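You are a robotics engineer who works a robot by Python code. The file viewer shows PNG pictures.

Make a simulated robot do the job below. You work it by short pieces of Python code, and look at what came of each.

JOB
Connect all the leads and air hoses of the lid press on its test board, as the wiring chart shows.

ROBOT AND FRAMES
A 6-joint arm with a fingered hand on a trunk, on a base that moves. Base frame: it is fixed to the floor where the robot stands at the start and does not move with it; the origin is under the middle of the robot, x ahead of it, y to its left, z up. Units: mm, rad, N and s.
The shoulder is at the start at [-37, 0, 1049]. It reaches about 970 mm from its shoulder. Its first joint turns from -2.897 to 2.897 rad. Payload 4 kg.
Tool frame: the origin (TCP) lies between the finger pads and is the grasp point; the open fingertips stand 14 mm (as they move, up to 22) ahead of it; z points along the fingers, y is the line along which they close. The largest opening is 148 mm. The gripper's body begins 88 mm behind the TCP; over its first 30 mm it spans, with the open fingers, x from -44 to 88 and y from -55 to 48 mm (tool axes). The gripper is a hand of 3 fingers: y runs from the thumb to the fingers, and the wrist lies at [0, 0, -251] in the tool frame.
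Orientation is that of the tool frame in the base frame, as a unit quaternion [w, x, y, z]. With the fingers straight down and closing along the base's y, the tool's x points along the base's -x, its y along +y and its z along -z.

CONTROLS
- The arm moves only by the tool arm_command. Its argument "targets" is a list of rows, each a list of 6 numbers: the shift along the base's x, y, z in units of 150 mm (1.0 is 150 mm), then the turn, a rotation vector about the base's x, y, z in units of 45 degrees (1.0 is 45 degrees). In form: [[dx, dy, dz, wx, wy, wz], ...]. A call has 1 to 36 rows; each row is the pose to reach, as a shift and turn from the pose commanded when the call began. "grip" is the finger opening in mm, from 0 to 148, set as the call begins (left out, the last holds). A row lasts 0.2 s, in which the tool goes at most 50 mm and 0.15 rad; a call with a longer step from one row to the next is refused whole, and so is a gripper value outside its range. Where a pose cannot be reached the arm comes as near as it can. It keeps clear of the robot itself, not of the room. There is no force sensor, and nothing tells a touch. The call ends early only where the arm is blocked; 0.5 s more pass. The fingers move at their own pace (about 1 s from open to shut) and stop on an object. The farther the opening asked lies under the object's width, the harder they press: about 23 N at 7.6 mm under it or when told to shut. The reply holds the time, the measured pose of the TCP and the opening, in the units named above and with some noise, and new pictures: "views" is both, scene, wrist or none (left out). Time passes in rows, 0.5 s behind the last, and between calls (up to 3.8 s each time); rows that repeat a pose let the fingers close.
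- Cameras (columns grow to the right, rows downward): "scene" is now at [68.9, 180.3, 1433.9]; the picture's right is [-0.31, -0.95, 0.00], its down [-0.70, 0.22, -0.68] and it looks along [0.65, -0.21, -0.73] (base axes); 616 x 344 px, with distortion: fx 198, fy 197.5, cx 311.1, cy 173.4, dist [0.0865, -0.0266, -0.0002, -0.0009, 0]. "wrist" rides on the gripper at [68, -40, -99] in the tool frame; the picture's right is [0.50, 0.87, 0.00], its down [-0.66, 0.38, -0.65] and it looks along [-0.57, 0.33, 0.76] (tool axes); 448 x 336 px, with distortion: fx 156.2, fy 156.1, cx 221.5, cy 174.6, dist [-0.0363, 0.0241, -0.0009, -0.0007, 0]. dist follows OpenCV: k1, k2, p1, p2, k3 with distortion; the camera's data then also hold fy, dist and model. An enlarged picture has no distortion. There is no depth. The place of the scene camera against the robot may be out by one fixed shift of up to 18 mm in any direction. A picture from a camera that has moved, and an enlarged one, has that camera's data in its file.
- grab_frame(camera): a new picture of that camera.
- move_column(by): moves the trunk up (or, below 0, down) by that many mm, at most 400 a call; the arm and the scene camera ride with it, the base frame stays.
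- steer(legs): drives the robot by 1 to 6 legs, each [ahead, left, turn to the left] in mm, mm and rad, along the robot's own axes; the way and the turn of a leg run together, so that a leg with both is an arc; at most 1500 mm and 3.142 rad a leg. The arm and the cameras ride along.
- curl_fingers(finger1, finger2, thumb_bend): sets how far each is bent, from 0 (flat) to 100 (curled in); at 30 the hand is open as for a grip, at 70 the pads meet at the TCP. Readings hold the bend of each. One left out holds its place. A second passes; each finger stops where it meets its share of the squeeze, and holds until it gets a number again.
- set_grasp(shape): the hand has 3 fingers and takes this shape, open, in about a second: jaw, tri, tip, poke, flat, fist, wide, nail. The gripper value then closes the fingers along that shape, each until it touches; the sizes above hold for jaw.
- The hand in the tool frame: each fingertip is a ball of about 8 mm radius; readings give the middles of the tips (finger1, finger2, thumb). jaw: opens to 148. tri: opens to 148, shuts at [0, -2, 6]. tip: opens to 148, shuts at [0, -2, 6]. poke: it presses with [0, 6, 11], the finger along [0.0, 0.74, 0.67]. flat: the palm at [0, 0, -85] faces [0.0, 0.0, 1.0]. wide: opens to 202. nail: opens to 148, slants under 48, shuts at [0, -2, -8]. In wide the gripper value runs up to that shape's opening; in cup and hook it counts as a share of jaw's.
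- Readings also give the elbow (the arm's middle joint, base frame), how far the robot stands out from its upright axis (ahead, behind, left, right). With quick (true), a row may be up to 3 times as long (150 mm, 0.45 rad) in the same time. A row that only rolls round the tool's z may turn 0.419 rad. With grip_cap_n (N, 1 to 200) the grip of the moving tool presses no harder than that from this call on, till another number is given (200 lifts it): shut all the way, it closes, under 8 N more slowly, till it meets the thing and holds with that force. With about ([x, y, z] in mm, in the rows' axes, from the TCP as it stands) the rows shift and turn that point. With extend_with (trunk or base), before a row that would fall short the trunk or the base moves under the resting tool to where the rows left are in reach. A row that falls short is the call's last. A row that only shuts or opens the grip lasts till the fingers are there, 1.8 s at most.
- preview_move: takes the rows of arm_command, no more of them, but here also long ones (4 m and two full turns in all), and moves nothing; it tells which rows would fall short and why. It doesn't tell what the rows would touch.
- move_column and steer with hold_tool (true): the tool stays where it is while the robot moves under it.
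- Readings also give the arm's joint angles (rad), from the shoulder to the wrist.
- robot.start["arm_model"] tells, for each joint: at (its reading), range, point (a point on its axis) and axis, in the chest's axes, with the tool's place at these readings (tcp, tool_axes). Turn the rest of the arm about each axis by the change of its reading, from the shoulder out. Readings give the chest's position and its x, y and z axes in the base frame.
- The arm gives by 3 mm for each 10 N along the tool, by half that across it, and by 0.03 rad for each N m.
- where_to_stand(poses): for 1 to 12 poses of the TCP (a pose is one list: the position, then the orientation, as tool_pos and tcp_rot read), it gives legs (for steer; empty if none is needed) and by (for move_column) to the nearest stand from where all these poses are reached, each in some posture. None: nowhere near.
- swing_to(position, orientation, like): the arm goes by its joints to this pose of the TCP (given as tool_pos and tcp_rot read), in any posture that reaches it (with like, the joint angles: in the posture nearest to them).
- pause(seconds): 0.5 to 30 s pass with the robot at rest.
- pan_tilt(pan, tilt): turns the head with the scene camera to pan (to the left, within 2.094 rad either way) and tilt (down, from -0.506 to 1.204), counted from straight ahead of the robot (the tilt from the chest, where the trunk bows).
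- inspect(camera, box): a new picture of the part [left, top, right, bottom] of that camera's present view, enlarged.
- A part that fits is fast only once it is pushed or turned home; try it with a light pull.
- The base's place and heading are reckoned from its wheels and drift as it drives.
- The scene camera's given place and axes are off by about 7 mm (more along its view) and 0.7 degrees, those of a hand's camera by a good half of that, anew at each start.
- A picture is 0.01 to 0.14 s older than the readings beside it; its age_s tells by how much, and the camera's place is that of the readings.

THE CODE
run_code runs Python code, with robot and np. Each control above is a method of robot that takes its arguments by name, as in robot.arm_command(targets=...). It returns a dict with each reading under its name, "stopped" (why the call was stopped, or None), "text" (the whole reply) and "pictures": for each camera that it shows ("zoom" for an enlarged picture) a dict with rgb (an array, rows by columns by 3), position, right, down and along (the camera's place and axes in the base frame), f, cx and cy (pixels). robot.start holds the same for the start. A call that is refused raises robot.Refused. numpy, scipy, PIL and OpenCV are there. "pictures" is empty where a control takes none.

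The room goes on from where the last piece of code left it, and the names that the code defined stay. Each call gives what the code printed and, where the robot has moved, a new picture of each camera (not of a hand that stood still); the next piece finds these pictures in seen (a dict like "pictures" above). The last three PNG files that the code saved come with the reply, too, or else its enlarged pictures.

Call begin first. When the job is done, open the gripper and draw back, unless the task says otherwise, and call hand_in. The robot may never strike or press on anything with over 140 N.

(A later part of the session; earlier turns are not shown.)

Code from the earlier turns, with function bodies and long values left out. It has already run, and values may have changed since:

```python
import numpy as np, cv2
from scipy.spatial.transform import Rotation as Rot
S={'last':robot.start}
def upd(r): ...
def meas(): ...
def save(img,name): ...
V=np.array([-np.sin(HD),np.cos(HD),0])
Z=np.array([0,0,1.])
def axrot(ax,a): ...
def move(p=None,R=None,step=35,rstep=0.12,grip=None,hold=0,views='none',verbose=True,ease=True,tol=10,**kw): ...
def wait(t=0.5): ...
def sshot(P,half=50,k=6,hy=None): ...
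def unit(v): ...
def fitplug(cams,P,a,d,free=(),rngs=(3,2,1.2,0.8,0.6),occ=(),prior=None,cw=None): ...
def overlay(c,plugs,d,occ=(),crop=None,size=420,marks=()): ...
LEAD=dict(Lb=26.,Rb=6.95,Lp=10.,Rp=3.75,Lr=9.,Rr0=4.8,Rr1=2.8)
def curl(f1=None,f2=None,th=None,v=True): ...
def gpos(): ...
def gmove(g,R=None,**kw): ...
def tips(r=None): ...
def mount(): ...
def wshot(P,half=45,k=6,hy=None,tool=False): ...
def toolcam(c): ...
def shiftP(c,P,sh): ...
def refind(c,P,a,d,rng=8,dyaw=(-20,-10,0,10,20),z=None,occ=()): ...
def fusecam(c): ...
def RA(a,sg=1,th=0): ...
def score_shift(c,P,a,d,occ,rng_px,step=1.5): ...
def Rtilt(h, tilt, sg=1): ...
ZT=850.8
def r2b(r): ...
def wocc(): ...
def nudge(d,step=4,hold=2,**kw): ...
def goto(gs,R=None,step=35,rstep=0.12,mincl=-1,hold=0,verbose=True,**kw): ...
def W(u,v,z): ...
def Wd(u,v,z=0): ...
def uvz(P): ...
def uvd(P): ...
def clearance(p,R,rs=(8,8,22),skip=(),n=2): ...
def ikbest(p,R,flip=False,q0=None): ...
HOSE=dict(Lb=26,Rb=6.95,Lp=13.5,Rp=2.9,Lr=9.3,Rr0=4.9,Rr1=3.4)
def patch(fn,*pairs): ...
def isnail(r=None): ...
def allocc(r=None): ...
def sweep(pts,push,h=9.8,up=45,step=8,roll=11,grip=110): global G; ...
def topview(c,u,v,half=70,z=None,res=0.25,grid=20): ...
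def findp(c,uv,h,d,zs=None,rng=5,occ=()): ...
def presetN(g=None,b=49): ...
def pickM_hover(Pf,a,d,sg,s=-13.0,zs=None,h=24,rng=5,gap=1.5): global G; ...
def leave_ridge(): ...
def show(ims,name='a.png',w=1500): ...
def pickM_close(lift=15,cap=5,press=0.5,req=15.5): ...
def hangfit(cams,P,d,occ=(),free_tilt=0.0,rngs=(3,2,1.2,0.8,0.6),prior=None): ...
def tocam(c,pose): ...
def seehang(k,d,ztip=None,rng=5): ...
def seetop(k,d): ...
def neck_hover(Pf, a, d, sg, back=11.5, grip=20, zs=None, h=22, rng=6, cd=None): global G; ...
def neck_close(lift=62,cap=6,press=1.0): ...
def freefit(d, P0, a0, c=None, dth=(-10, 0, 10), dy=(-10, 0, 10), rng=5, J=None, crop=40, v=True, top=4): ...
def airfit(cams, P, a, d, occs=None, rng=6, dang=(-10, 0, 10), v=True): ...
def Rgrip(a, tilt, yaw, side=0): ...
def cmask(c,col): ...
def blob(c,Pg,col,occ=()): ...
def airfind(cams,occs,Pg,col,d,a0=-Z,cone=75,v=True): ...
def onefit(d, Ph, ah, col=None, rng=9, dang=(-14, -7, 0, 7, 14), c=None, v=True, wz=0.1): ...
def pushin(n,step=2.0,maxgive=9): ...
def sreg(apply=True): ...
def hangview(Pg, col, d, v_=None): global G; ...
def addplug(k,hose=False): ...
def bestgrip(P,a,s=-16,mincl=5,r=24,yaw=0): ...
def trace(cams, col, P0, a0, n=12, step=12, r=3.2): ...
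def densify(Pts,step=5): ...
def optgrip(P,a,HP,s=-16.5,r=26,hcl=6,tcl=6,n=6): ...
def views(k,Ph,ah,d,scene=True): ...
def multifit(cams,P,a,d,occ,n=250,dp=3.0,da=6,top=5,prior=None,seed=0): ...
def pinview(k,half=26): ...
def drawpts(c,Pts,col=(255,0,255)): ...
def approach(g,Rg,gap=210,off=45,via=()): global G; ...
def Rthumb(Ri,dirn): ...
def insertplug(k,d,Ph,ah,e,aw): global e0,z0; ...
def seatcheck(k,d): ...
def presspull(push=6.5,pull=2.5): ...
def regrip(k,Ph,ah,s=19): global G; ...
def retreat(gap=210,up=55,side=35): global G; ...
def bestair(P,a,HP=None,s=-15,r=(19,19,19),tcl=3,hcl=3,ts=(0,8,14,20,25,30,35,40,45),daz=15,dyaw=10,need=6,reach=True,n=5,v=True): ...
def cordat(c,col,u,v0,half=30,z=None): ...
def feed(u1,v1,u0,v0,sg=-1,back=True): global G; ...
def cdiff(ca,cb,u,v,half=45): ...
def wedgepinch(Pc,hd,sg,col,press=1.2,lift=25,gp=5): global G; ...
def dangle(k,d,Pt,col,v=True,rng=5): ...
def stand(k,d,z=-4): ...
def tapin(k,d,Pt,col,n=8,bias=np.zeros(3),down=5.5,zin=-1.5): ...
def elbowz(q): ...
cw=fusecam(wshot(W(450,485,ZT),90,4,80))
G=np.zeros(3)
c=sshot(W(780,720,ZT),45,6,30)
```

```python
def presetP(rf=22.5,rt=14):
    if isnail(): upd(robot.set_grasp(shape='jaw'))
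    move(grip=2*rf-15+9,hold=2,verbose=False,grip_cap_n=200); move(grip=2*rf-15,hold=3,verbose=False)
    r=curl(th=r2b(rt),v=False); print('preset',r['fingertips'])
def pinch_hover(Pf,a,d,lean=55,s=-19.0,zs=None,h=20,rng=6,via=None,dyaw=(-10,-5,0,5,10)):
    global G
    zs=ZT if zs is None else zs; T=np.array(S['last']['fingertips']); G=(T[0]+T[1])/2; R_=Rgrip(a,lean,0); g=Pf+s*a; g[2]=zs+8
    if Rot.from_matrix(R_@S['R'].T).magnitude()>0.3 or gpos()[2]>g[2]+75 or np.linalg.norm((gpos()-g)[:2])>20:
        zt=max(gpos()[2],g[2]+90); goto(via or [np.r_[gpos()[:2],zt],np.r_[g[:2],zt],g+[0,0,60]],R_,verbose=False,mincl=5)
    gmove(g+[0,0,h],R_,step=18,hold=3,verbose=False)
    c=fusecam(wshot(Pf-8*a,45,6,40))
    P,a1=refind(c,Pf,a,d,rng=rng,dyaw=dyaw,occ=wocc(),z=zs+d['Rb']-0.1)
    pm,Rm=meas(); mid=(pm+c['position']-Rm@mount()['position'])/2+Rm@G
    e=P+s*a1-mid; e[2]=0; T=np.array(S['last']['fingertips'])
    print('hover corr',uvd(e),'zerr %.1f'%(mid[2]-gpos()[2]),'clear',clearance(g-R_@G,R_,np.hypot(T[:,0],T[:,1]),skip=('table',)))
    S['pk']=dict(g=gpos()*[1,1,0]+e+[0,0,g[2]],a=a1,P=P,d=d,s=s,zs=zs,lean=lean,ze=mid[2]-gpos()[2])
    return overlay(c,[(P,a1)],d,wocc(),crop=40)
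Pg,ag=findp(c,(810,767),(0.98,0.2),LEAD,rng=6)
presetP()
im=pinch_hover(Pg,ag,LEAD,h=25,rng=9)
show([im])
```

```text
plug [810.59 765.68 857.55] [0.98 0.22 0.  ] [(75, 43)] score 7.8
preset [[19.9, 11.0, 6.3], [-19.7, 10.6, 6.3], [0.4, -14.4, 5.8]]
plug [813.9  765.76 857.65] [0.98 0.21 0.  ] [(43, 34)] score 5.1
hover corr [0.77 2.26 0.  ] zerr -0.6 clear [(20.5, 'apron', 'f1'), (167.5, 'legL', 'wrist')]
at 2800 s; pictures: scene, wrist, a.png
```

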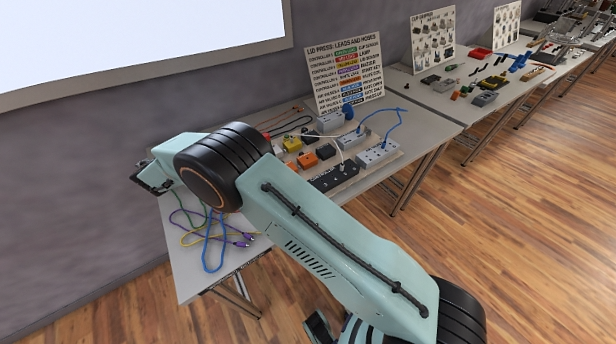

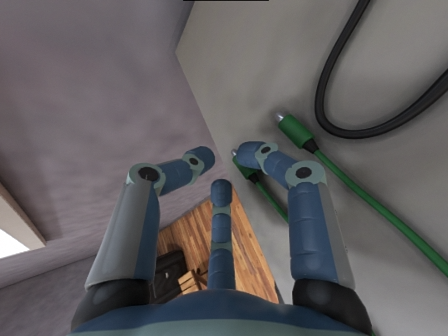

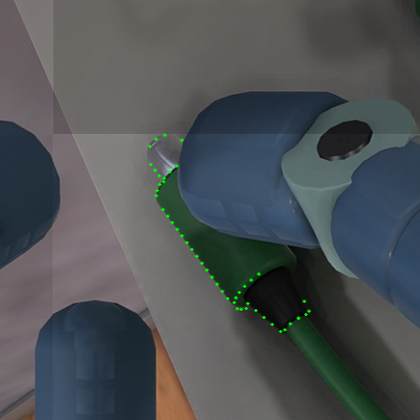

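```python
patch(pinch_hover,("gmove(g+[0,0,h],R_,step=18","gmove(g+[0,0,h*0.75]-h*0.8*a,R_,step=18"))
im=pinch_hover(S['pk']['P'],S['pk']['a'],LEAD,h=25,rng=4)
def pinch_close(rq=13.0,lift=12):
    global G
    k=S['pk']; g=k['g']; R_=Rgrip(k['a'],k['lean'],0)
    gmove(np.r_[g[:2],gpos()[2]],R_,step=10,verbose=False)
    r=gmove(g+[0,0,2.5],step=5,hold=2,verbose=False); print('down',r['fingertips'],(meas()[0]-S['p']).round(1),'tip h',(tips()[:,2]-k['zs']).round(1))
    r=curl(r2b(19.3),r2b(19.3),v=False); T=np.array(r['fingertips']); G=np.array([0,(T[0,1]+T[1,1])/2,6.2]); print('stage1',r['fingertips'])
    r=gmove(g-[0,0,0.8],step=3,hold=2,verbose=False); print('table',r['fingertips'],(meas()[0]-S['p']).round(1),'tip h',(tips()[:,2]-k['zs']).round(1))
    r=curl(r2b(rq),r2b(rq),v=False); print('shut',r['fingertips'],r['bend'],(meas()[0]-S['p']).round(1),'tip h',(tips()[:,2]-k['zs']).round(1))
    T=np.array(r['fingertips']); G=(T[0]+T[1])/2
    if lift: r=nudge([0,0,lift],step=4); print('up',r['fingertips'])
pinch_close(lift=0)
cw=wshot(np.array([0,0,8.]),50,5,45,tool=True)
show([im,cw['rgb']])
```

```text
plug [813.15 766.24 857.65] [0.98 0.22 0.  ] [(58, 48)] score 6.5
hover corr [17.4   6.16  0.  ] zerr -2.3 clear [(20.5, 'apron', 'f1'), (169.5, 'legL', 'wrist')]
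down [[19.9, 11.0, 6.3], [-19.7, 10.6, 6.3], [0.4, -14.4, 5.8]] [-0.1 -1.3 -0.1] tip h [10.3 10.6 31.4]
stage1 [[16.9, 9.7, 5.9], [-17.3, 9.8, 5.9], [0.4, -14.4, 5.8]]
table [[17.6, 10.7, 6.0], [-17.7, 11.3, 6.1], [0.4, -14.4, 5.8]] [ 0.1 -1.8  1.7] tip h [ 8.2  7.6 28.9]
shut [[12.7, 6.2, 7.8], [-12.9, 5.8, 8.1], [0.4, -14.4, 5.8]] [66.0, 65.0, 66.0] [ 0.7 -0.8 -0.2] tip h [ 9.   9.1 27. ]
at 2808 s; pictures: scene, wrist, a.png
```

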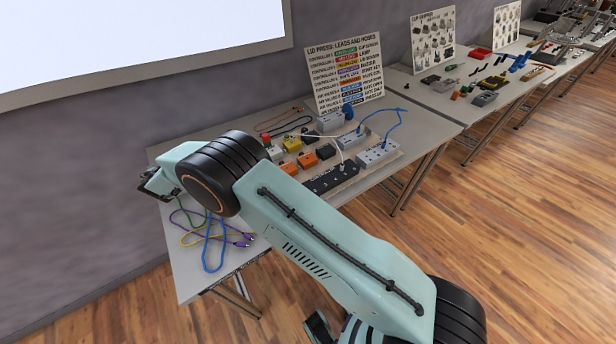

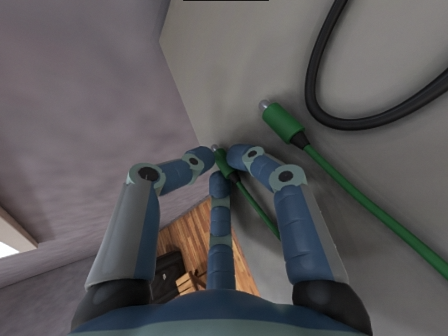

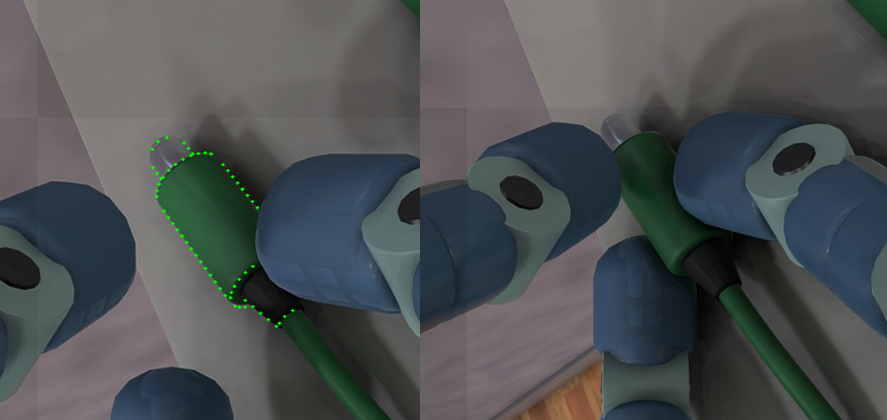

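```python
r=nudge([0,0,15],step=4); print('up',r['fingertips'])
def inh5(d,P0,a0,c=None,dth=(-20,-10,0,10,20),dy=(-6,0,6),ds=(-4,0,4),rng=4,v=True,crop=32,top=5):
    # plug pinched between f1 and f2; th = elevation of the axis from -y to +z
    c=c or wshot(P0-12*a0,42,6,40,tool=True); ct=toolcam(c); occ=allocc(); T=np.array(S['last']['fingertips']); mid=(T[0]+T[1])/2
    sc=ct['f']/np.linalg.norm(P0-ct['position']); cands=[]; s0=(mid-P0)@a0; g=P0+s0*a0; n=unit(T[0]-T[1])
    for t in dth:
        for y in dy:
            a=unit(axrot(np.array([1.,0,0]),np.radians(-t))@a0+[np.radians(y),0,0])
            for s in ds:
                P=g-(s0+s)*a; v_,sh=score_shift(ct,P,a,d,occ,rng*sc,2.5); cands.append((v_,shiftP(ct,P,sh),a))
    def prior(P,a):
        q=P+((mid-P)@a)*a-mid; return [(q@n)*0.5,(a@n)*3]
    cands.sort(key=lambda x:-x[0]); best=None; seen_=[]
    for v_,P,a in cands:
        if any(np.linalg.norm(P-p_)<1.5 and a@a_>0.998 for p_,a_ in seen_): continue
        seen_.append((P,a))
        P,a,_,info=fitplug([ct],P,a,d,occ=occ,prior=prior,rngs=(1.5,1.0,0.6))
        v_,_=score_shift(ct,P,a,d,occ,0); q=P+((mid-P)@a)*a-mid
        pen=0.25*max(0,np.linalg.norm(q)-5)+0.15*max(0,abs((mid-P)@a-s0)-6)
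        if best is None or v_-pen>best[0]: best=(v_-pen,P,a,info)
        if len(seen_)>=top: break
    v_,P,a,info=best; S['th']=np.degrees(np.arctan2(a[2],-a[1])); S['score']=v_; S['s']=(mid-P)@a; up=unit(np.cross(a,[-1,0,0])); S['off']=(P-mid)@up
    if v: print('P',P.round(1),'a',np.round(a,2),'th %.0f'%S['th'],'s',((T-P)@a).round(1),'off(+thumb) %.1f'%S['off'],'D',np.array([np.linalg.norm(np.cross(t-P,a)) for t in T]).round(1),info,'sc %.1f'%v_,T.tolist())
    return P,a,overlay(ct,[(P,a)],d,occ,crop=crop)
ah=np.array([0,-np.cos(np.radians(55)),np.sin(np.radians(55))]); Ph=G+19*ah
print(np.cross(ah,[-1,0,0]))
Ph,ah,im=inh5(LEAD,Ph,ah)
show([im])
```

```text
up [[12.7, 6.2, 7.8], [-12.9, 5.8, 8.1], [0.4, -14.4, 5.8]]
[-0.   -0.82 -0.57]
P [-1.3 -3.6 25.5] a [ 0.03 -0.61  0.79] th 53 s [-19.7 -19.8  -9. ] off(+thumb) -3.0 D [14.8 11.5 20.6] [(32, 29)] sc 5.4 [[12.7, 6.2, 7.8], [-12.9, 5.8, 8.1], [0.4, -14.4, 5.8]]
at 2810 s; pictures: scene, wrist, a.png
```

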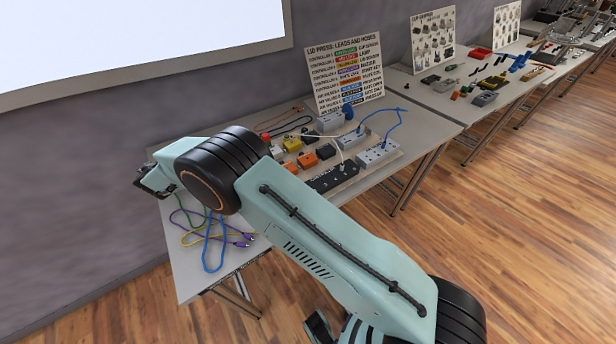

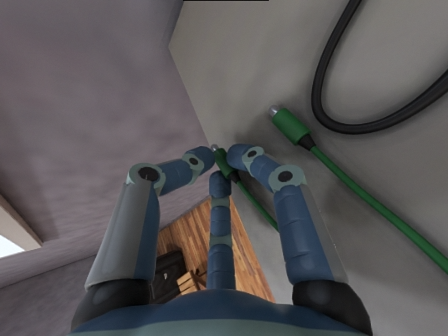

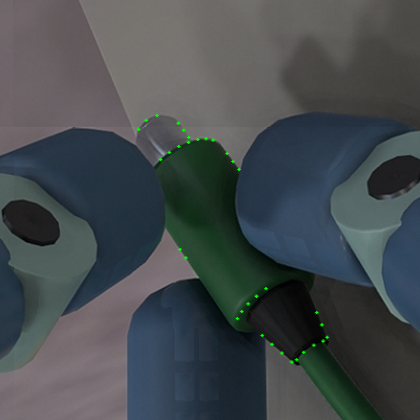

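```python
def hd(deg): return Wd(np.cos(np.radians(deg)),np.sin(np.radians(deg)),0)
def Rp(h,pitch,ah):
    h=hd(h) if np.ndim(h)==0 else unit(h*[1,1,0]); p=np.radians(pitch); aw=h*np.cos(p)-Z*np.sin(p); xw=np.cross(h,Z)
    xt=unit(np.array([1.,0,0])-ah[0]*ah)
    return np.array([aw,xw,np.cross(aw,xw)]).T@np.array([ah,xt,np.cross(ah,xt)])
print(uvz(gpos()))
goto([W(810,760,950),W(810,740,1080),W(780,700,1230)],Rp(-10,0,ah),step=25)
Ph,ah,im=inh5(LEAD,Ph,ah)
c=sshot(W(680,680,ZT+80),110,3,85)
show([im,c['rgb']])
```

```text
[796.65 764.64 875.07]
at [ 780.  700. 1230.] err [ 1.57 -2.09  2.7 ] grip 8.1 q [-0.56  0.69  0.    0.47 -0.68  1.1  -2.4 ]
P [ 1.1 -4.  24.7] a [ 0.04 -0.31  0.95] th 72 s [-19.9 -19.9 -14.9] off(+thumb) 3.9 D [10.8 10.8 15.7] [(14, 11)] sc 0.9 [[10.5, 5.8, 6.6], [-9.7, 5.7, 7.4], [0.4, -14.4, 5.8]]
at 2814 s; pictures: scene, wrist, a.png
```

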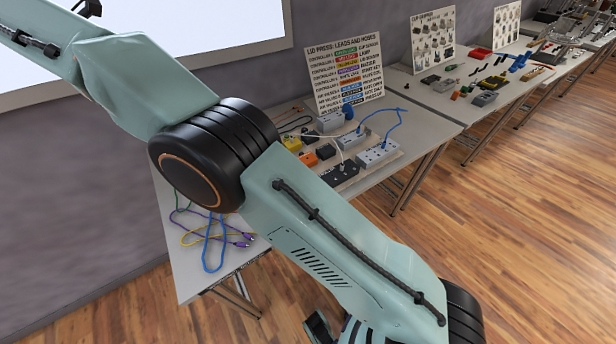

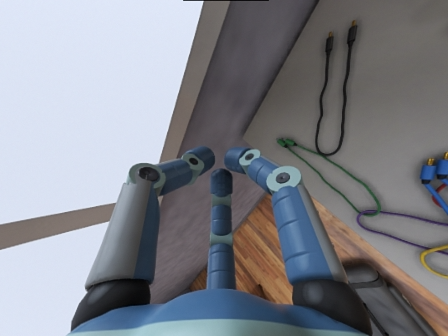

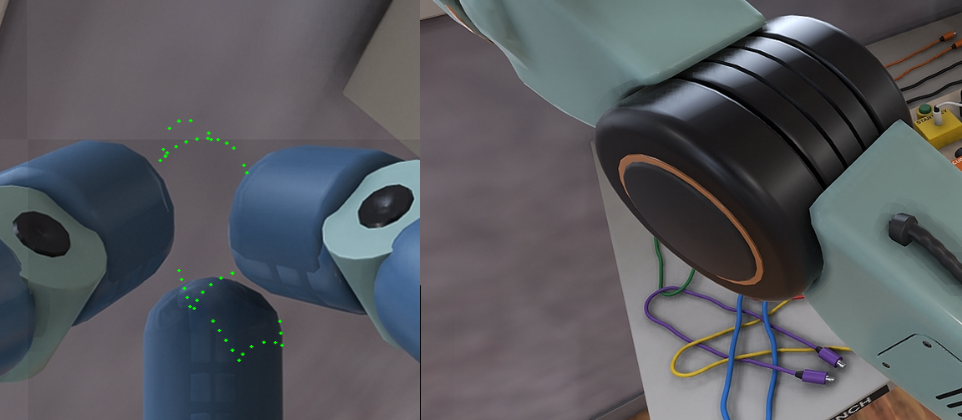

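```python
G=np.zeros(3)
goto([W(720,660,1080),W(700,660,1000)],Rgrip(hd(10),40,0),step=35)
cw=fusecam(wshot(W(780,720,ZT),100,4,100))
save(topview(cw,750,700,130,res=0.35,grid=20),'a.png')
```

```text
at [ 700.  660. 1000.] err [ 1.19 -2.35  0.4 ] grip 8.1 q [-0.4   0.41  0.    1.54 -0.55  0.38 -2.5 ]
at 2817 s; pictures: scene, wrist, a.png
```

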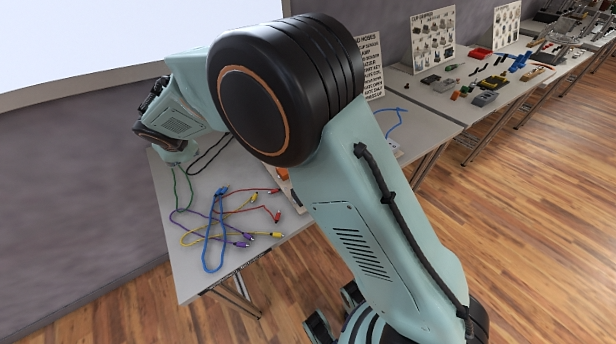

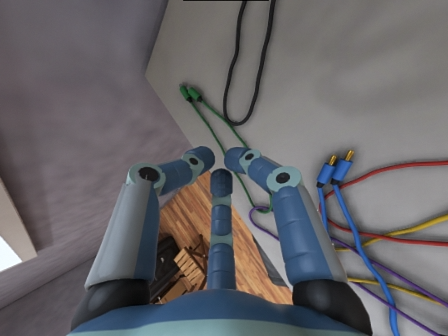

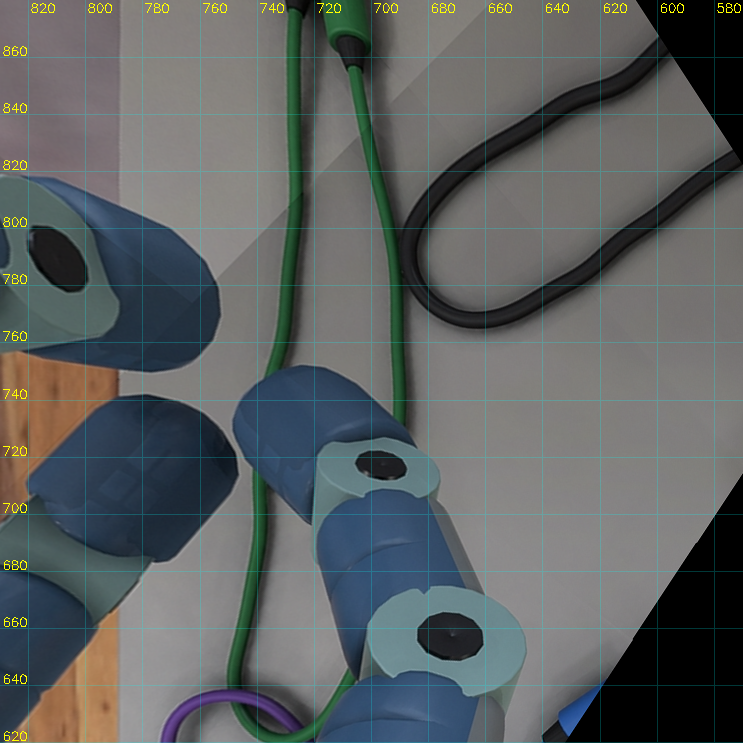

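```python
for ln in (45,50,55):
    print(ln,ikbest(W(885,728,ZT+8),Rgrip(hd(0),ln,0)),ikbest(W(885,728,ZT+150),Rgrip(hd(0),ln,0))[1:])
goto([W(810,700,930)],Rgrip(hd(3),50,0),step=35)
cw=fusecam(wshot(W(880,720,ZT),55,6,55))
save(topview(cw,870,720,70,res=0.2,grid=20),'a.png')
```

```text
45 (array([-0.42,  1.33,  0.  ,  0.21, -0.52,  0.7 , -2.5 ]), np.float64(0.06891537258711289), np.float64(0.17609415149106403)) (np.float64(0.10339514283564885), np.float64(0.17611976086681422))
50 (array([-0.43,  1.35,  0.  ,  0.21, -0.62,  0.65, -2.41]), np.float64(0.02150272083940345), np.float64(0.1760654684710702)) (np.float64(0.04941960204869255), np.float64(0.17609186198939553))
55 (array([-0.43,  1.25,  0.  ,  0.46, -0.9 ,  0.51, -2.11]), np.float64(6.265999533849089e-16), np.float64(0.42410529920230877)) (np.float64(1.3513967605662667e-15), np.float64(0.25399483178405374))
at [810. 700. 930.] err [ 1.46 -2.16  0.3 ] grip 8.1 q [-0.43  0.8   0.    1.13 -1.07  0.38 -1.92]
at 2819 s; pictures: scene, wrist, a.png
```

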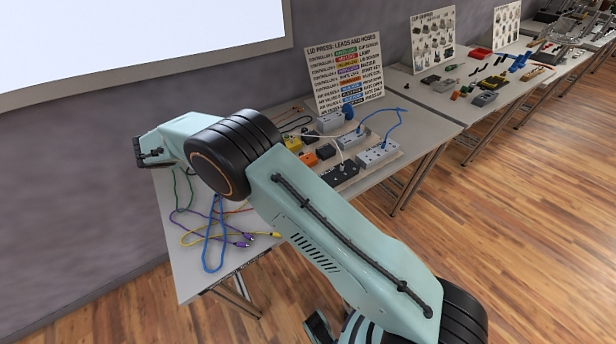

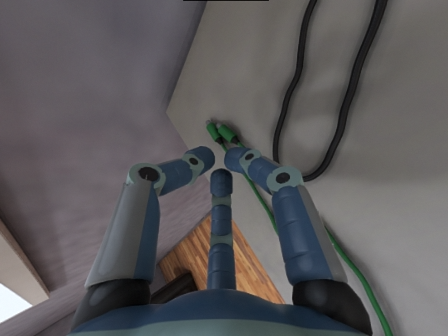

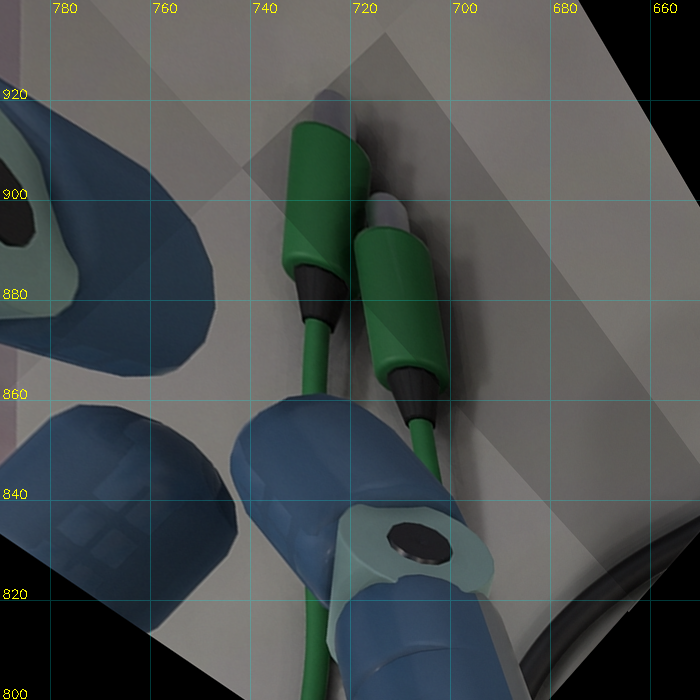

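```python
presetP()
Pg,ag=findp(cw,(890,712),(0.985,0.17),LEAD,rng=5)
im=pinch_hover(Pg,ag,LEAD,h=25,rng=4)
k=S['pk']; R_=Rgrip(k['a'],55,0); g=k['g']; a=k['a']; l=np.cross(Z,a)
p1=g-20*a-7*l
gmove(np.r_[p1[:2],gpos()[2]],R_,step=10,verbose=False); gmove(p1+[0,0,1.5],step=5,hold=1,verbose=False); print((meas()[0]-S['p']).round(1),'tip h',(tips()[:,2]-ZT).round(1))
gmove(g-18*a+1*l+[0,0,1.5],step=3,verbose=False); gmove(g+[0,0,1.5],step=4,hold=2,verbose=False)
cw=fusecam(wshot(k['P']-8*a,55,6,50))
P,a1=refind(cw,k['P'],a,LEAD,rng=6,dyaw=(-10,-5,0,5,10),occ=wocc(),z=ZT+6.85)
show([im,overlay(cw,[(P,a1)],LEAD,wocc(),crop=45)])
```

```text
preset [[19.9, 11.1, 5.3], [-19.8, 10.6, 6.1], [-0.2, -15.9, 6.2]]
plug [889.71 711.63 857.55] [0.99 0.16 0.  ] [(79, 68)] score 7.3
plug [889.58 710.9  857.65] [ 0.99  0.16 -0.  ] [(55, 49)] score 6.7
hover corr [17.72  4.2   0.  ] zerr -0.0 clear [(20.1, 'apron', 'f1'), (207.3, 'board', 'cam')]
[ 1.1 -1.2  0. ] tip h [ 9.   9.5 31.2]
plug [893.09 710.71 857.65] [0.99 0.12 0.  ] [(36, 25)] score 2.4
at 2833 s; pictures: scene, wrist, a.png
```

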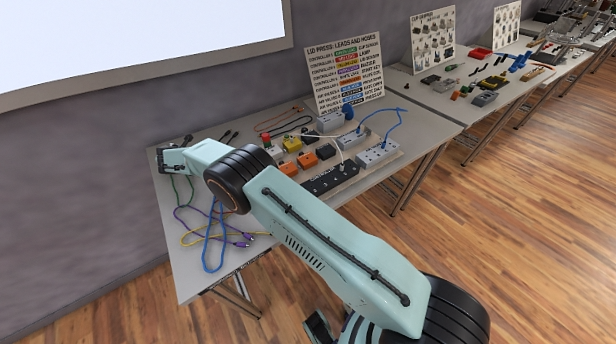

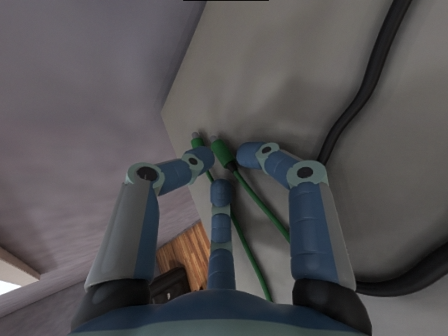

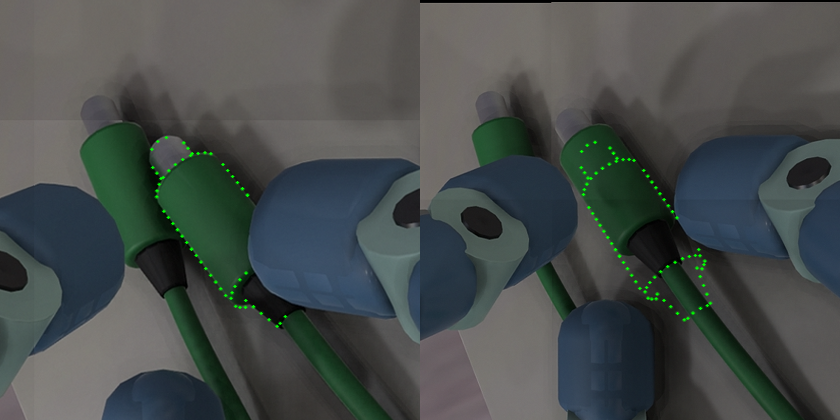

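```python
def pinch_fix(ds=(0,),rng=5):
    global G
    k=S['pk']; a=k['a']; d=k['d']; c=fusecam(wshot(k['P']-8*a+np.mean(ds)*a,55,6,50)); best=None; occ=wocc()
    for x in ds:
        P,a1=refind(c,k['P']+x*a,a,d,rng=rng,dyaw=(-10,-5,0,5,10),occ=occ,z=k['zs']+6.85); v_=score_shift(c,P,a1,d,occ,0)[0]
        if best is None or v_>best[0]: best=(v_,P,a1)
    _,P,a1=best; pm,Rm=meas(); mid=(pm+c['position']-Rm@mount()['position'])/2+Rm@G; e=P+k['s']*a1-mid; e[2]=0
    print('corr along %.1f left %.1f'%(e@a1,e@np.cross(Z,a1))); k.update(P=P,a=a1,g=gpos()*[1,1,0]+e+[0,0,k['zs']+8])
    return overlay(c,[(P,a1)],d,occ,crop=42)
im=pinch_fix(ds=(12,))
k=S['pk']; gmove(k['g']+[0,0,1.5],Rgrip(k['a'],55,0),step=4,hold=2,verbose=False)
im2=pinch_fix(ds=(0,5))
show([im,im2])
```

```text
plug [903.78 712.17 857.65] [0.99 0.13 0.  ] [(76, 65)] score 6.4
corr along 15.1 left -0.5
plug [898.86 707.78 857.65] [0.97 0.23 0.  ] [(35, 21)] score 2.5
plug [910.39 714.65 857.65] [0.97 0.25 0.  ] [(43, 30)] score 2.2
corr along -6.3 left -4.9
at 2835 s; pictures: scene, wrist, a.png
```

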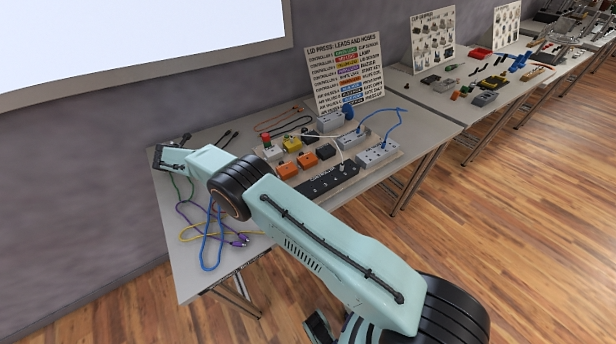

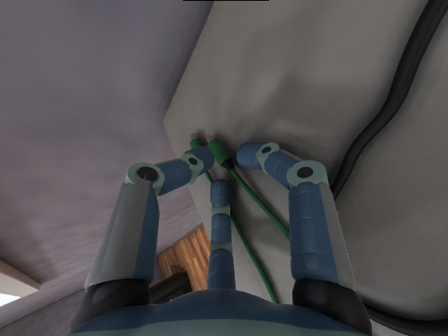

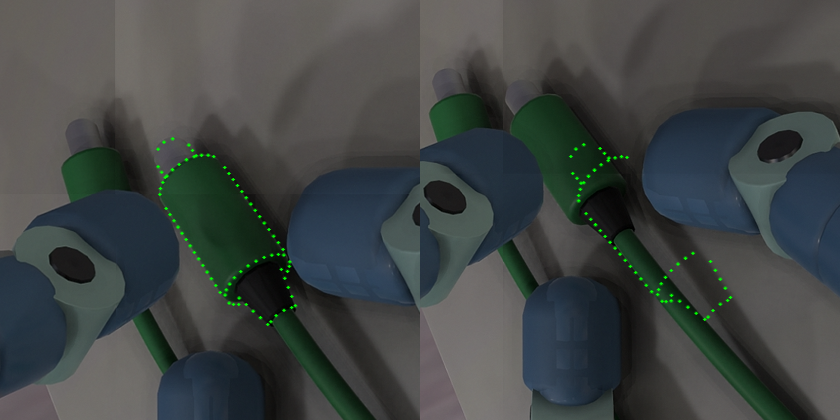

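```python
a=hd(8); l=np.cross(Z,a)
nudge(-45*a,step=6,hold=1)
nudge(-45*l+[0,0,0.5],step=6,hold=2)
nudge(8*l+[0,0,25]-15*a,step=8,hold=3)
cw=fusecam(wshot(gpos()*[1,1,0]+[0,0,ZT]+30*a,85,4,85))
print(uvz(gpos()))
save(topview(cw,860,690,70,res=0.2,grid=20),'a.png')
```

```text
[829.7  666.12 885.8 ]
at 2842 s; pictures: scene, wrist, a.png
```

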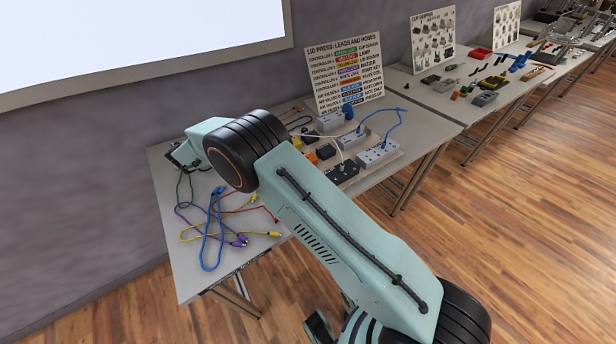

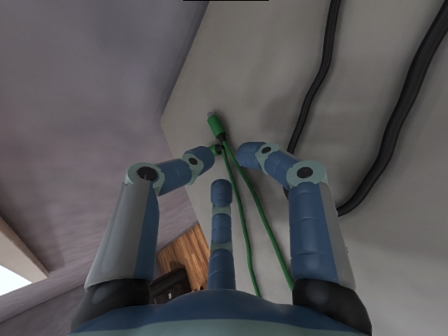

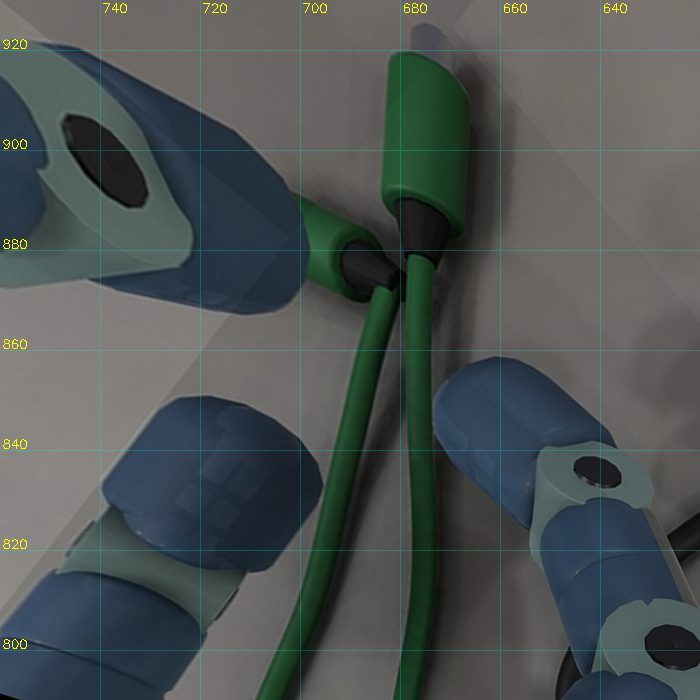

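```python
G=np.zeros(3)
goto([gpos()+[0,0,50],W(700,600,1000),W(600,540,960)],RA(hd(0),1),step=35)
cw=fusecam(wshot(W(620,600,ZT),120,3,110))
c=sshot(W(560,620,ZT),110,4,75)
show([topview(c,570,610,200,res=0.5,grid=40),topview(cw,620,590,90,res=0.25,grid=20)])
```

```text
at [600. 540. 960.] err [ 1.97 -2.9  -0.8 ] grip 18.6 q [-0.2   0.47  0.    1.36 -0.04  1.14  1.78]
at 2852 s; pictures: scene, wrist, a.png
```

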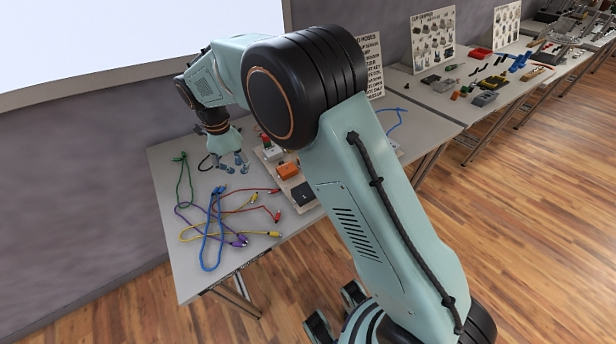

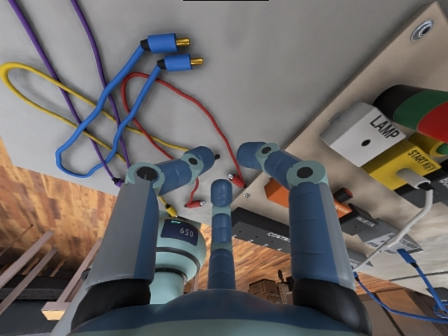

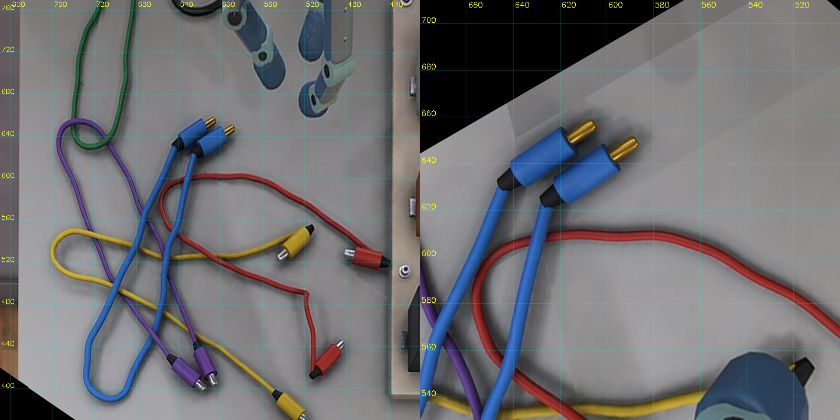

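```python
PL,aL=findp(cw,(650,616),(0.57,-0.82),HOSE); PR,aR=findp(cw,(642,598),(0.53,-0.85),HOSE)
m=(PL-16*aL+PR-26*aR)/2; print(uvz(m)); mu=uvz(m)[:2]; n=uvd(np.cross(Z,aL))[:2]
sweep([(610,641),(624,636),tuple(mu),tuple(mu+45*n)],np.cross(Z,aL),h=8.5,step=6)
c=sshot(W(640,620,ZT),70,5,50)
cw=fusecam(wshot(W(670,630,ZT),100,3,100))
show([topview(c,640,620,120,res=0.5,grid=40),topview(cw,660,620,80,res=0.25,grid=20)])
```

```text
plug [650.04 616.08 857.55] [ 0.56 -0.83  0.  ] [(81, 68)] score 8.2
plug [642.78 597.95 857.55] [ 0.56 -0.83  0.  ] [(81, 65)] score 8.2
[634.62 624.4  857.55]
cl (22.1, 'apron', 'f3')
 down [-0.04 -0.69 -0.58]
 end [-0.41 -2.36 -0.28]
at 2869 s; pictures: scene, wrist, a.png
```

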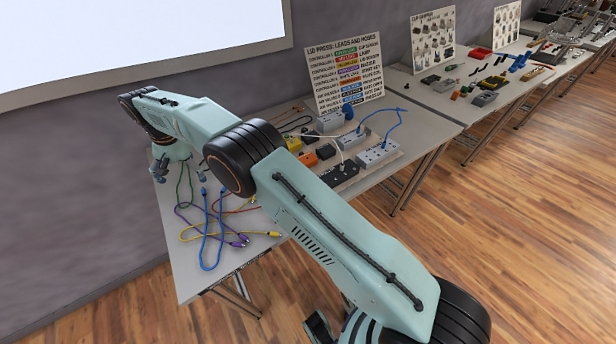

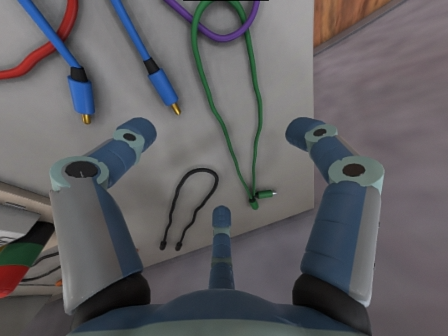

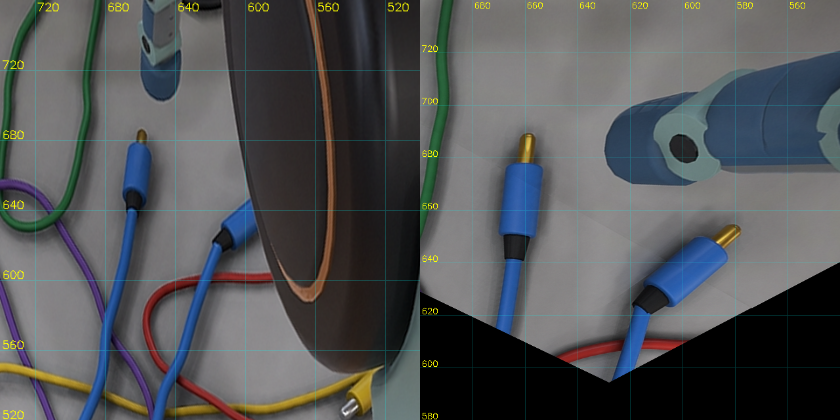

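```python
d=HOSE
PL,aL=findp(cw,(676,660),(1,-0.07),HOSE)
print(ikbest(PL-19*aL,Rgrip(aL,50,0)))
presetP()
im=pinch_hover(PL,aL,HOSE,lean=50,h=25,rng=4)
def pinch_close(rq=13.0,press=4.0):
    global G
    k=S['pk']; g=k['g']; R_=Rgrip(k['a'],k['lean'],0)
    gmove(np.r_[g[:2],gpos()[2]],R_,step=10,verbose=False)
    r=gmove(g+[0,0,2.5],step=5,hold=2,verbose=False); e=meas()[0]-S['p']; print('down',r['fingertips'],e.round(1),'tip h',(tips()[:,2]-k['zs']).round(1))
    r=curl(r2b(19.0),r2b(19.0),v=False); T=np.array(r['fingertips']); G=np.array([0,(T[0,1]+T[1,1])/2,6.2]); print('stage1',r['fingertips'])
    r=gmove(g-[0,0,press],step=3,hold=2,verbose=False); print('table',r['fingertips'],(meas()[0]-S['p']-e).round(1),'tip h',(tips()[:,2]-k['zs']).round(1))
    r=curl(r2b(rq),r2b(rq),v=False); print('shut',r['fingertips'],r['bend'],(meas()[0]-S['p']-e).round(1),'tip h',(tips()[:,2]-k['zs']).round(1))
    T=np.array(r['fingertips']); G=(T[0]+T[1])/2
pinch_close()
r=nudge([0,0,10],step=4); print('up',r['fingertips'])
patch(inh5,("(q@n)*0.5","(q@n)*1.5"))
ah=np.array([0,-np.cos(np.radians(50)),np.sin(np.radians(50))]); Ph=G+19*ah
Ph,ah,im2=inh5(d,Ph,ah)
wait(4); Ph,ah,im3=inh5(d,Ph,ah)
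show([im,im2,im3])
```

```text
plug [676.03 660.28 857.55] [ 0.99 -0.11  0.  ] [(81, 69)] score 8.0
(array([-0.53,  0.62,  0.  ,  1.8 , -1.94,  0.58, -0.77]), np.float64(1.860612560506969e-15), np.float64(0.7659593434268757))
preset [[19.0, 11.2, 5.6], [-20.4, 11.3, 5.8], [0.1, -15.3, 6.4]]
plug [673.45 662.08 857.65] [ 0.99 -0.14 -0.  ] [(61, 50)] score 7.3
hover corr [17.14  2.36  0.  ] zerr -0.1 clear [(20.3, 'apron', 'f2'), (117.2, 'legL', 'body')]
down [[19.0, 11.2, 5.6], [-20.4, 11.6, 5.0], [0.1, -15.3, 6.4]] [ 1.1 -2.5 -0.7] tip h [ 9.9 10.  29.7]
stage1 [[16.9, 9.0, 6.2], [-16.7, 10.2, 6.4], [0.1, -15.3, 6.4]]
table [[15.2, 8.9, 5.5], [-16.9, 7.3, 6.3], [0.1, -15.3, 6.4]] [-1.7  0.2  3.8] tip h [ 8.2  8.8 26.2]
shut [[15.7, 9.5, 4.6], [-8.7, 7.8, 4.3], [0.1, -15.3, 6.4]] [65.0, 68.0, 66.0] [0.4 1.1 3.9] tip h [ 8.3  9.9 26.2]
up [[10.8, 6.5, 5.8], [-13.9, 6.3, 5.8], [0.1, -15.3, 6.4]]
P [ 2.1  1.6 19.8] a [ 0.04 -0.61  0.79] th 52 s [-13.7 -14.6  -0.3] off(+thumb) -4.8 D [10.5 16.1 21.7] [(38, 35)] sc 4.8 [[10.8, 6.5, 5.8], [-13.9, 6.3, 5.8], [0.1, -15.3, 6.4]]
P [-0.8  3.1 25.1] a [ 0.07 -0.64  0.76] th 50 s [-16.1 -17.   -2.4] off(+thumb) -9.5 D [16.  13.2 26.1] [(40, 39)] sc 4.6 [[10.8, 6.5, 5.8], [-11.4, 6.5, 6.6], [0.1, -15.3, 6.4]]
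at 2895 s; pictures: scene, wrist, a.png
```

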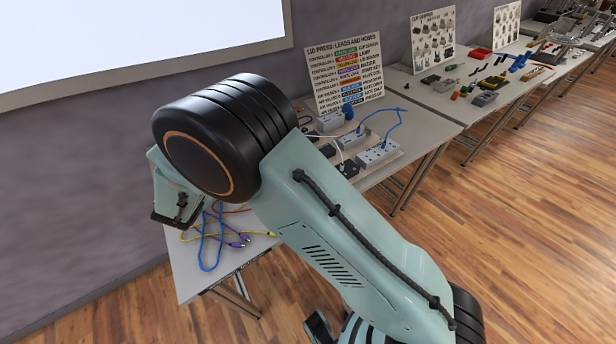

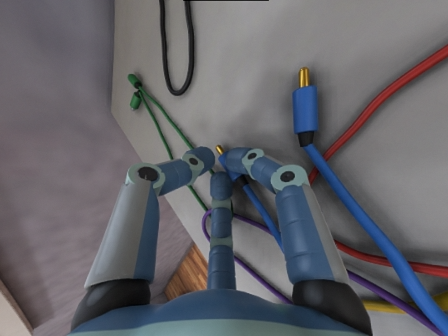

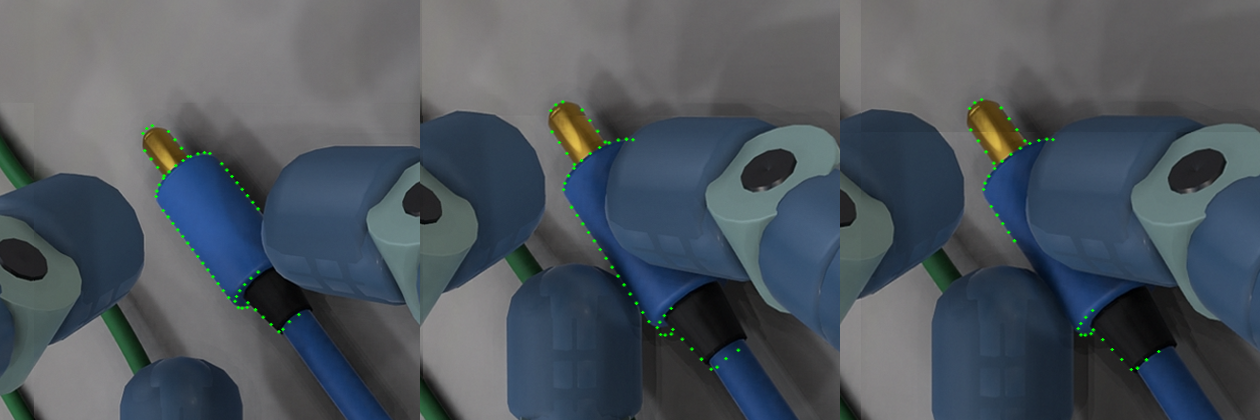

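```python
move(grip=31,hold=3,verbose=False); nudge([0,0,60],step=15,hold=0)
```

```text
at 2898 s; pictures: scene, wrist
```

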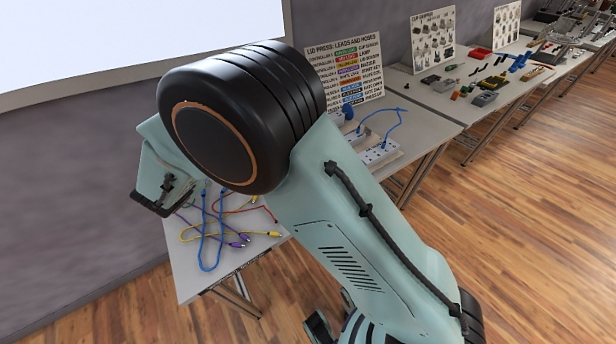

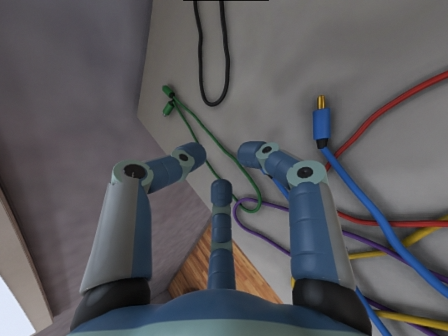

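```python
for v_ in (520,400,250,110):
    for z_ in (720,620):
        P=W(351,v_,z_); HP=[P+[0,0,35],W(352,v_,845),W(360,v_,856),W(400,v_,856)]
        print('--',v_,z_); g,out=optgrip(P,-Z,HP,n=2)
```

```text
-- 520 720
-- 520 620
0 th 64 (np.int64(40), -90, 13.2, (24.0, 'legL', 'body'), -137) [ 0.34 -0.28 -0.9 ] [-0.55  0.87  0.    2.38 -2.19  0.66  1.18]
1 th 64 (np.int64(40), -75, 13.2, (21.4, 'apron', 'body'), -152) [ 0.34 -0.28 -0.9 ] [-0.55  0.87  0.    2.38 -2.19  0.66  1.44]
-- 400 720
-- 400 620
-- 250 720
0 th 55 (np.int64(320), -135, 9.7, (7.0, 'table', 'body'), -176) [ 0.44  0.37 -0.82] [0.88 0.66 0.   2.31 1.51 0.75 1.66]
1 th 55 (np.int64(320), -15, 9.7, (7.0, 'table', 'body'), 64) [ 0.44  0.37 -0.82] [ 0.88  0.66  0.    2.31  1.51  0.75 -2.53]
-- 250 620
0 th 64 (np.int64(0), -120, 13.3, (44.5, 'table', 'wrist'), -150) [ 0.44  0.   -0.9 ] [0.64 0.88 0.   2.41 2.6  0.76 0.92]
1 th 64 (np.int64(340), -150, 13.3, (33.2, 'apron', 'body'), -142) [ 0.41  0.15 -0.9 ] [0.72 0.88 0.   2.32 2.23 0.66 0.72]
-- 110 720
0 th 60 (np.int64(0), -120, 14.9, (9.9, 'table', 'f2'), -150) [ 0.5   0.   -0.87] [0.99 0.66 0.   2.23 1.84 0.6  1.43]
1 th 60 (np.int64(0), 0, 14.9, (9.9, 'table', 'f1'), 90) [ 0.5  -0.   -0.87] [ 0.99  0.66  0.    2.23  1.84  0.6  -2.76]
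-- 110 620
0 th 64 (np.int64(0), -120, 13.3, (44.5, 'table', 'wrist'), -150) [ 0.44  0.   -0.9 ] [0.92 0.91 0.   2.11 2.06 0.57 1.23]
1 th 64 (np.int64(20), -105, 13.3, (39.0, 'apron', 'body'), -143) [ 0.41 -0.15 -0.9 ] [0.85 0.89 0.   2.19 2.5  0.58 1.09]
at 2898 s; pictures: none, as the robot has not moved
```

```python
d=HOSE; G=np.zeros(3)
goto([gpos()+[0,0,30],W(650,660,940)],RA(hd(-5),-1),verbose=True)
presetN(11,b=55)
cw=fusecam(wshot(W(670,660,ZT),60,5,55))
PL,aL=findp(cw,(675,661),(1,-0.1),HOSE,rng=10,occ=wocc())
im=pickM_hover(PL,aL,d,-1,s=-13,gap=1.0)
show([topview(cw,660,650,60,res=0.25,grid=20),im])
```

```text
at [650. 660. 940.] err [ 0.17 -0.98  0.3 ] grip 30.4 q [-0.38  0.75  0.    0.92 -0.07  1.31 -1.09]
preset [[11.2, 6.3, -8.2], [-10.9, 7.2, -7.8], [-0.2, -26.0, -2.2]]
plug [674.35 662.22 857.55] [ 0.98 -0.22 -0.  ] [(80, 72)] score 8.1
plug [674.49 661.45 857.65] [ 0.98 -0.22  0.  ] [(79, 71)] score 7.6
hover corr [-1.37  0.76  0.  ] zerr -0.2 clear [(20.8, 'apron', 'f1'), (157.0, 'legL', 'cam')]
at 2912 s; pictures: scene, wrist, a.png
```

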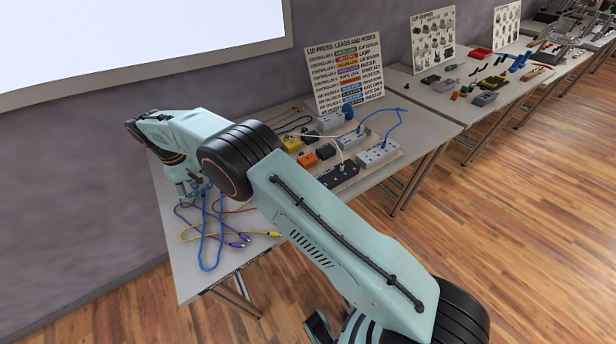

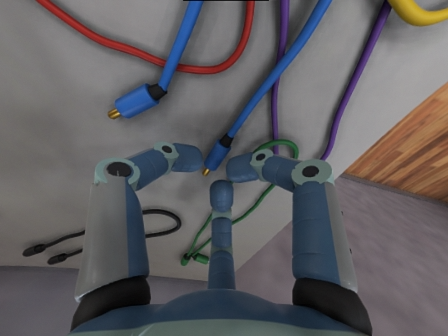

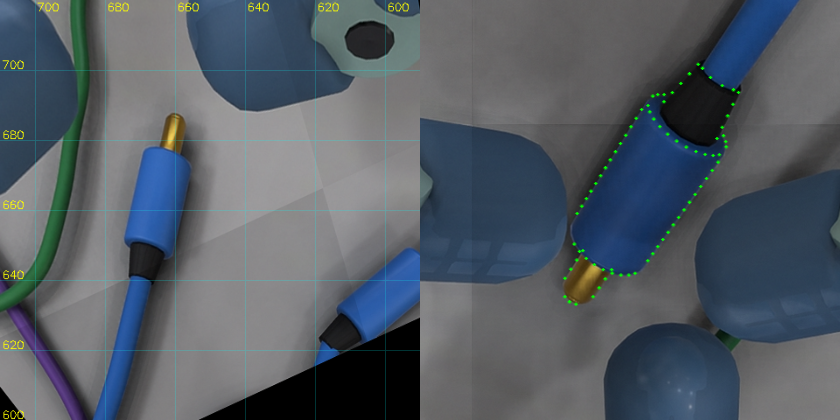

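```python
Ph,ah,im,c=pickM_close()
G=Ph-13*ah
def qof(g,R_):
    q,e,m=ikbest(g-R_@G,R_); return q.round(2),round(float(e),4),round(float(m),2)
for g,R_ in [(W(655,650,1000),Rtilt(hd(-15),-20,-1)),(W(640,610,1250),Rtilt(hd(-40),-50,-1)),(W(600,560,1440),Rtilt(hd(-60),-60,-1)),(W(330,470,1440),Rtilt(hd(-90),-60,-1)),(W(330,470,1300),Rtilt(hd(-90),-60,-1)),(W(330,470,1300),Rtilt(hd(90),-60,-1)),(W(450,470,1150),Rtilt(hd(-40),-35,-1)),(W(650,470,865),Rtilt(hd(0),0,-1))]:
    print(uvz(g),qof(g,R_))
show([im])
```

```text
down [[12.2, 6.2, -8.3], [-10.9, 7.2, -7.8], [0.4, -26.2, -3.0]] [-0.12 -1.9  -0.4 ]
stage1 [[13.2, 9.6, -7.9], [-14.4, 9.0, -8.2], [-0.5, -16.2, -8.5]] 16.3
shut [[10.5, 8.6, -8.7], [-10.5, 7.2, -10.5], [0.4, -17.5, -8.5]] [ 0.2  -0.38  0.8 ] tip h [ 8.5 10.3  8.3]
up [[10.5, 8.6, -8.7], [-11.0, 8.4, -9.7], [0.4, -17.5, -8.5]]
P [-14.7  -3.8  -6.1] a [-1.   -0.02 -0.09] th -5 s [-25.   -3.5 -14.6] perp [-4.7 -3.9 -3.7] D [12.9 12.8 14.4] in [12.6  4.2 -3.8] [(38, 30)] sc 5.1
[ 655.  650. 1000.] (array([-0.46,  0.5 ,  0.  ,  1.27, -0.37,  0.97, -0.7 ]), 0.0, 1.04)
[ 640.  610. 1250.] (array([-0.66,  0.36,  0.  ,  1.02, -0.96,  1.42, -0.18]), 0.0, 0.59)
[ 600.  560. 1440.] (array([-0.73,  0.59,  0.  ,  0.21, -1.35,  1.85, -0.53]), 0.131, 0.16)
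[ 330.  470. 1440.] (array([-0.89, -0.01,  0.  ,  1.12, -1.3 ,  2.44,  0.09]), 0.0, -0.44)
[ 330.  470. 1300.] (array([-0.83, -0.1 ,  0.  ,  1.65, -0.94,  2.2 ,  0.59]), 0.0, -0.19)
[ 330.  470. 1300.] (array([ 0.65, -0.26,  0.  ,  1.79,  1.  ,  2.06,  2.67]), 0.0, -0.05)
[ 450.  470. 1150.] (array([-0.49, -0.26,  0.  ,  1.99, -0.73,  1.1 , -0.11]), 0.0, 0.58)
[650. 470. 865.] (array([-0.08,  0.68,  0.  ,  1.27, -0.02,  1.01, -1.49]), 0.0, 1.0)
at 2918 s; pictures: scene, wrist, a.png
```

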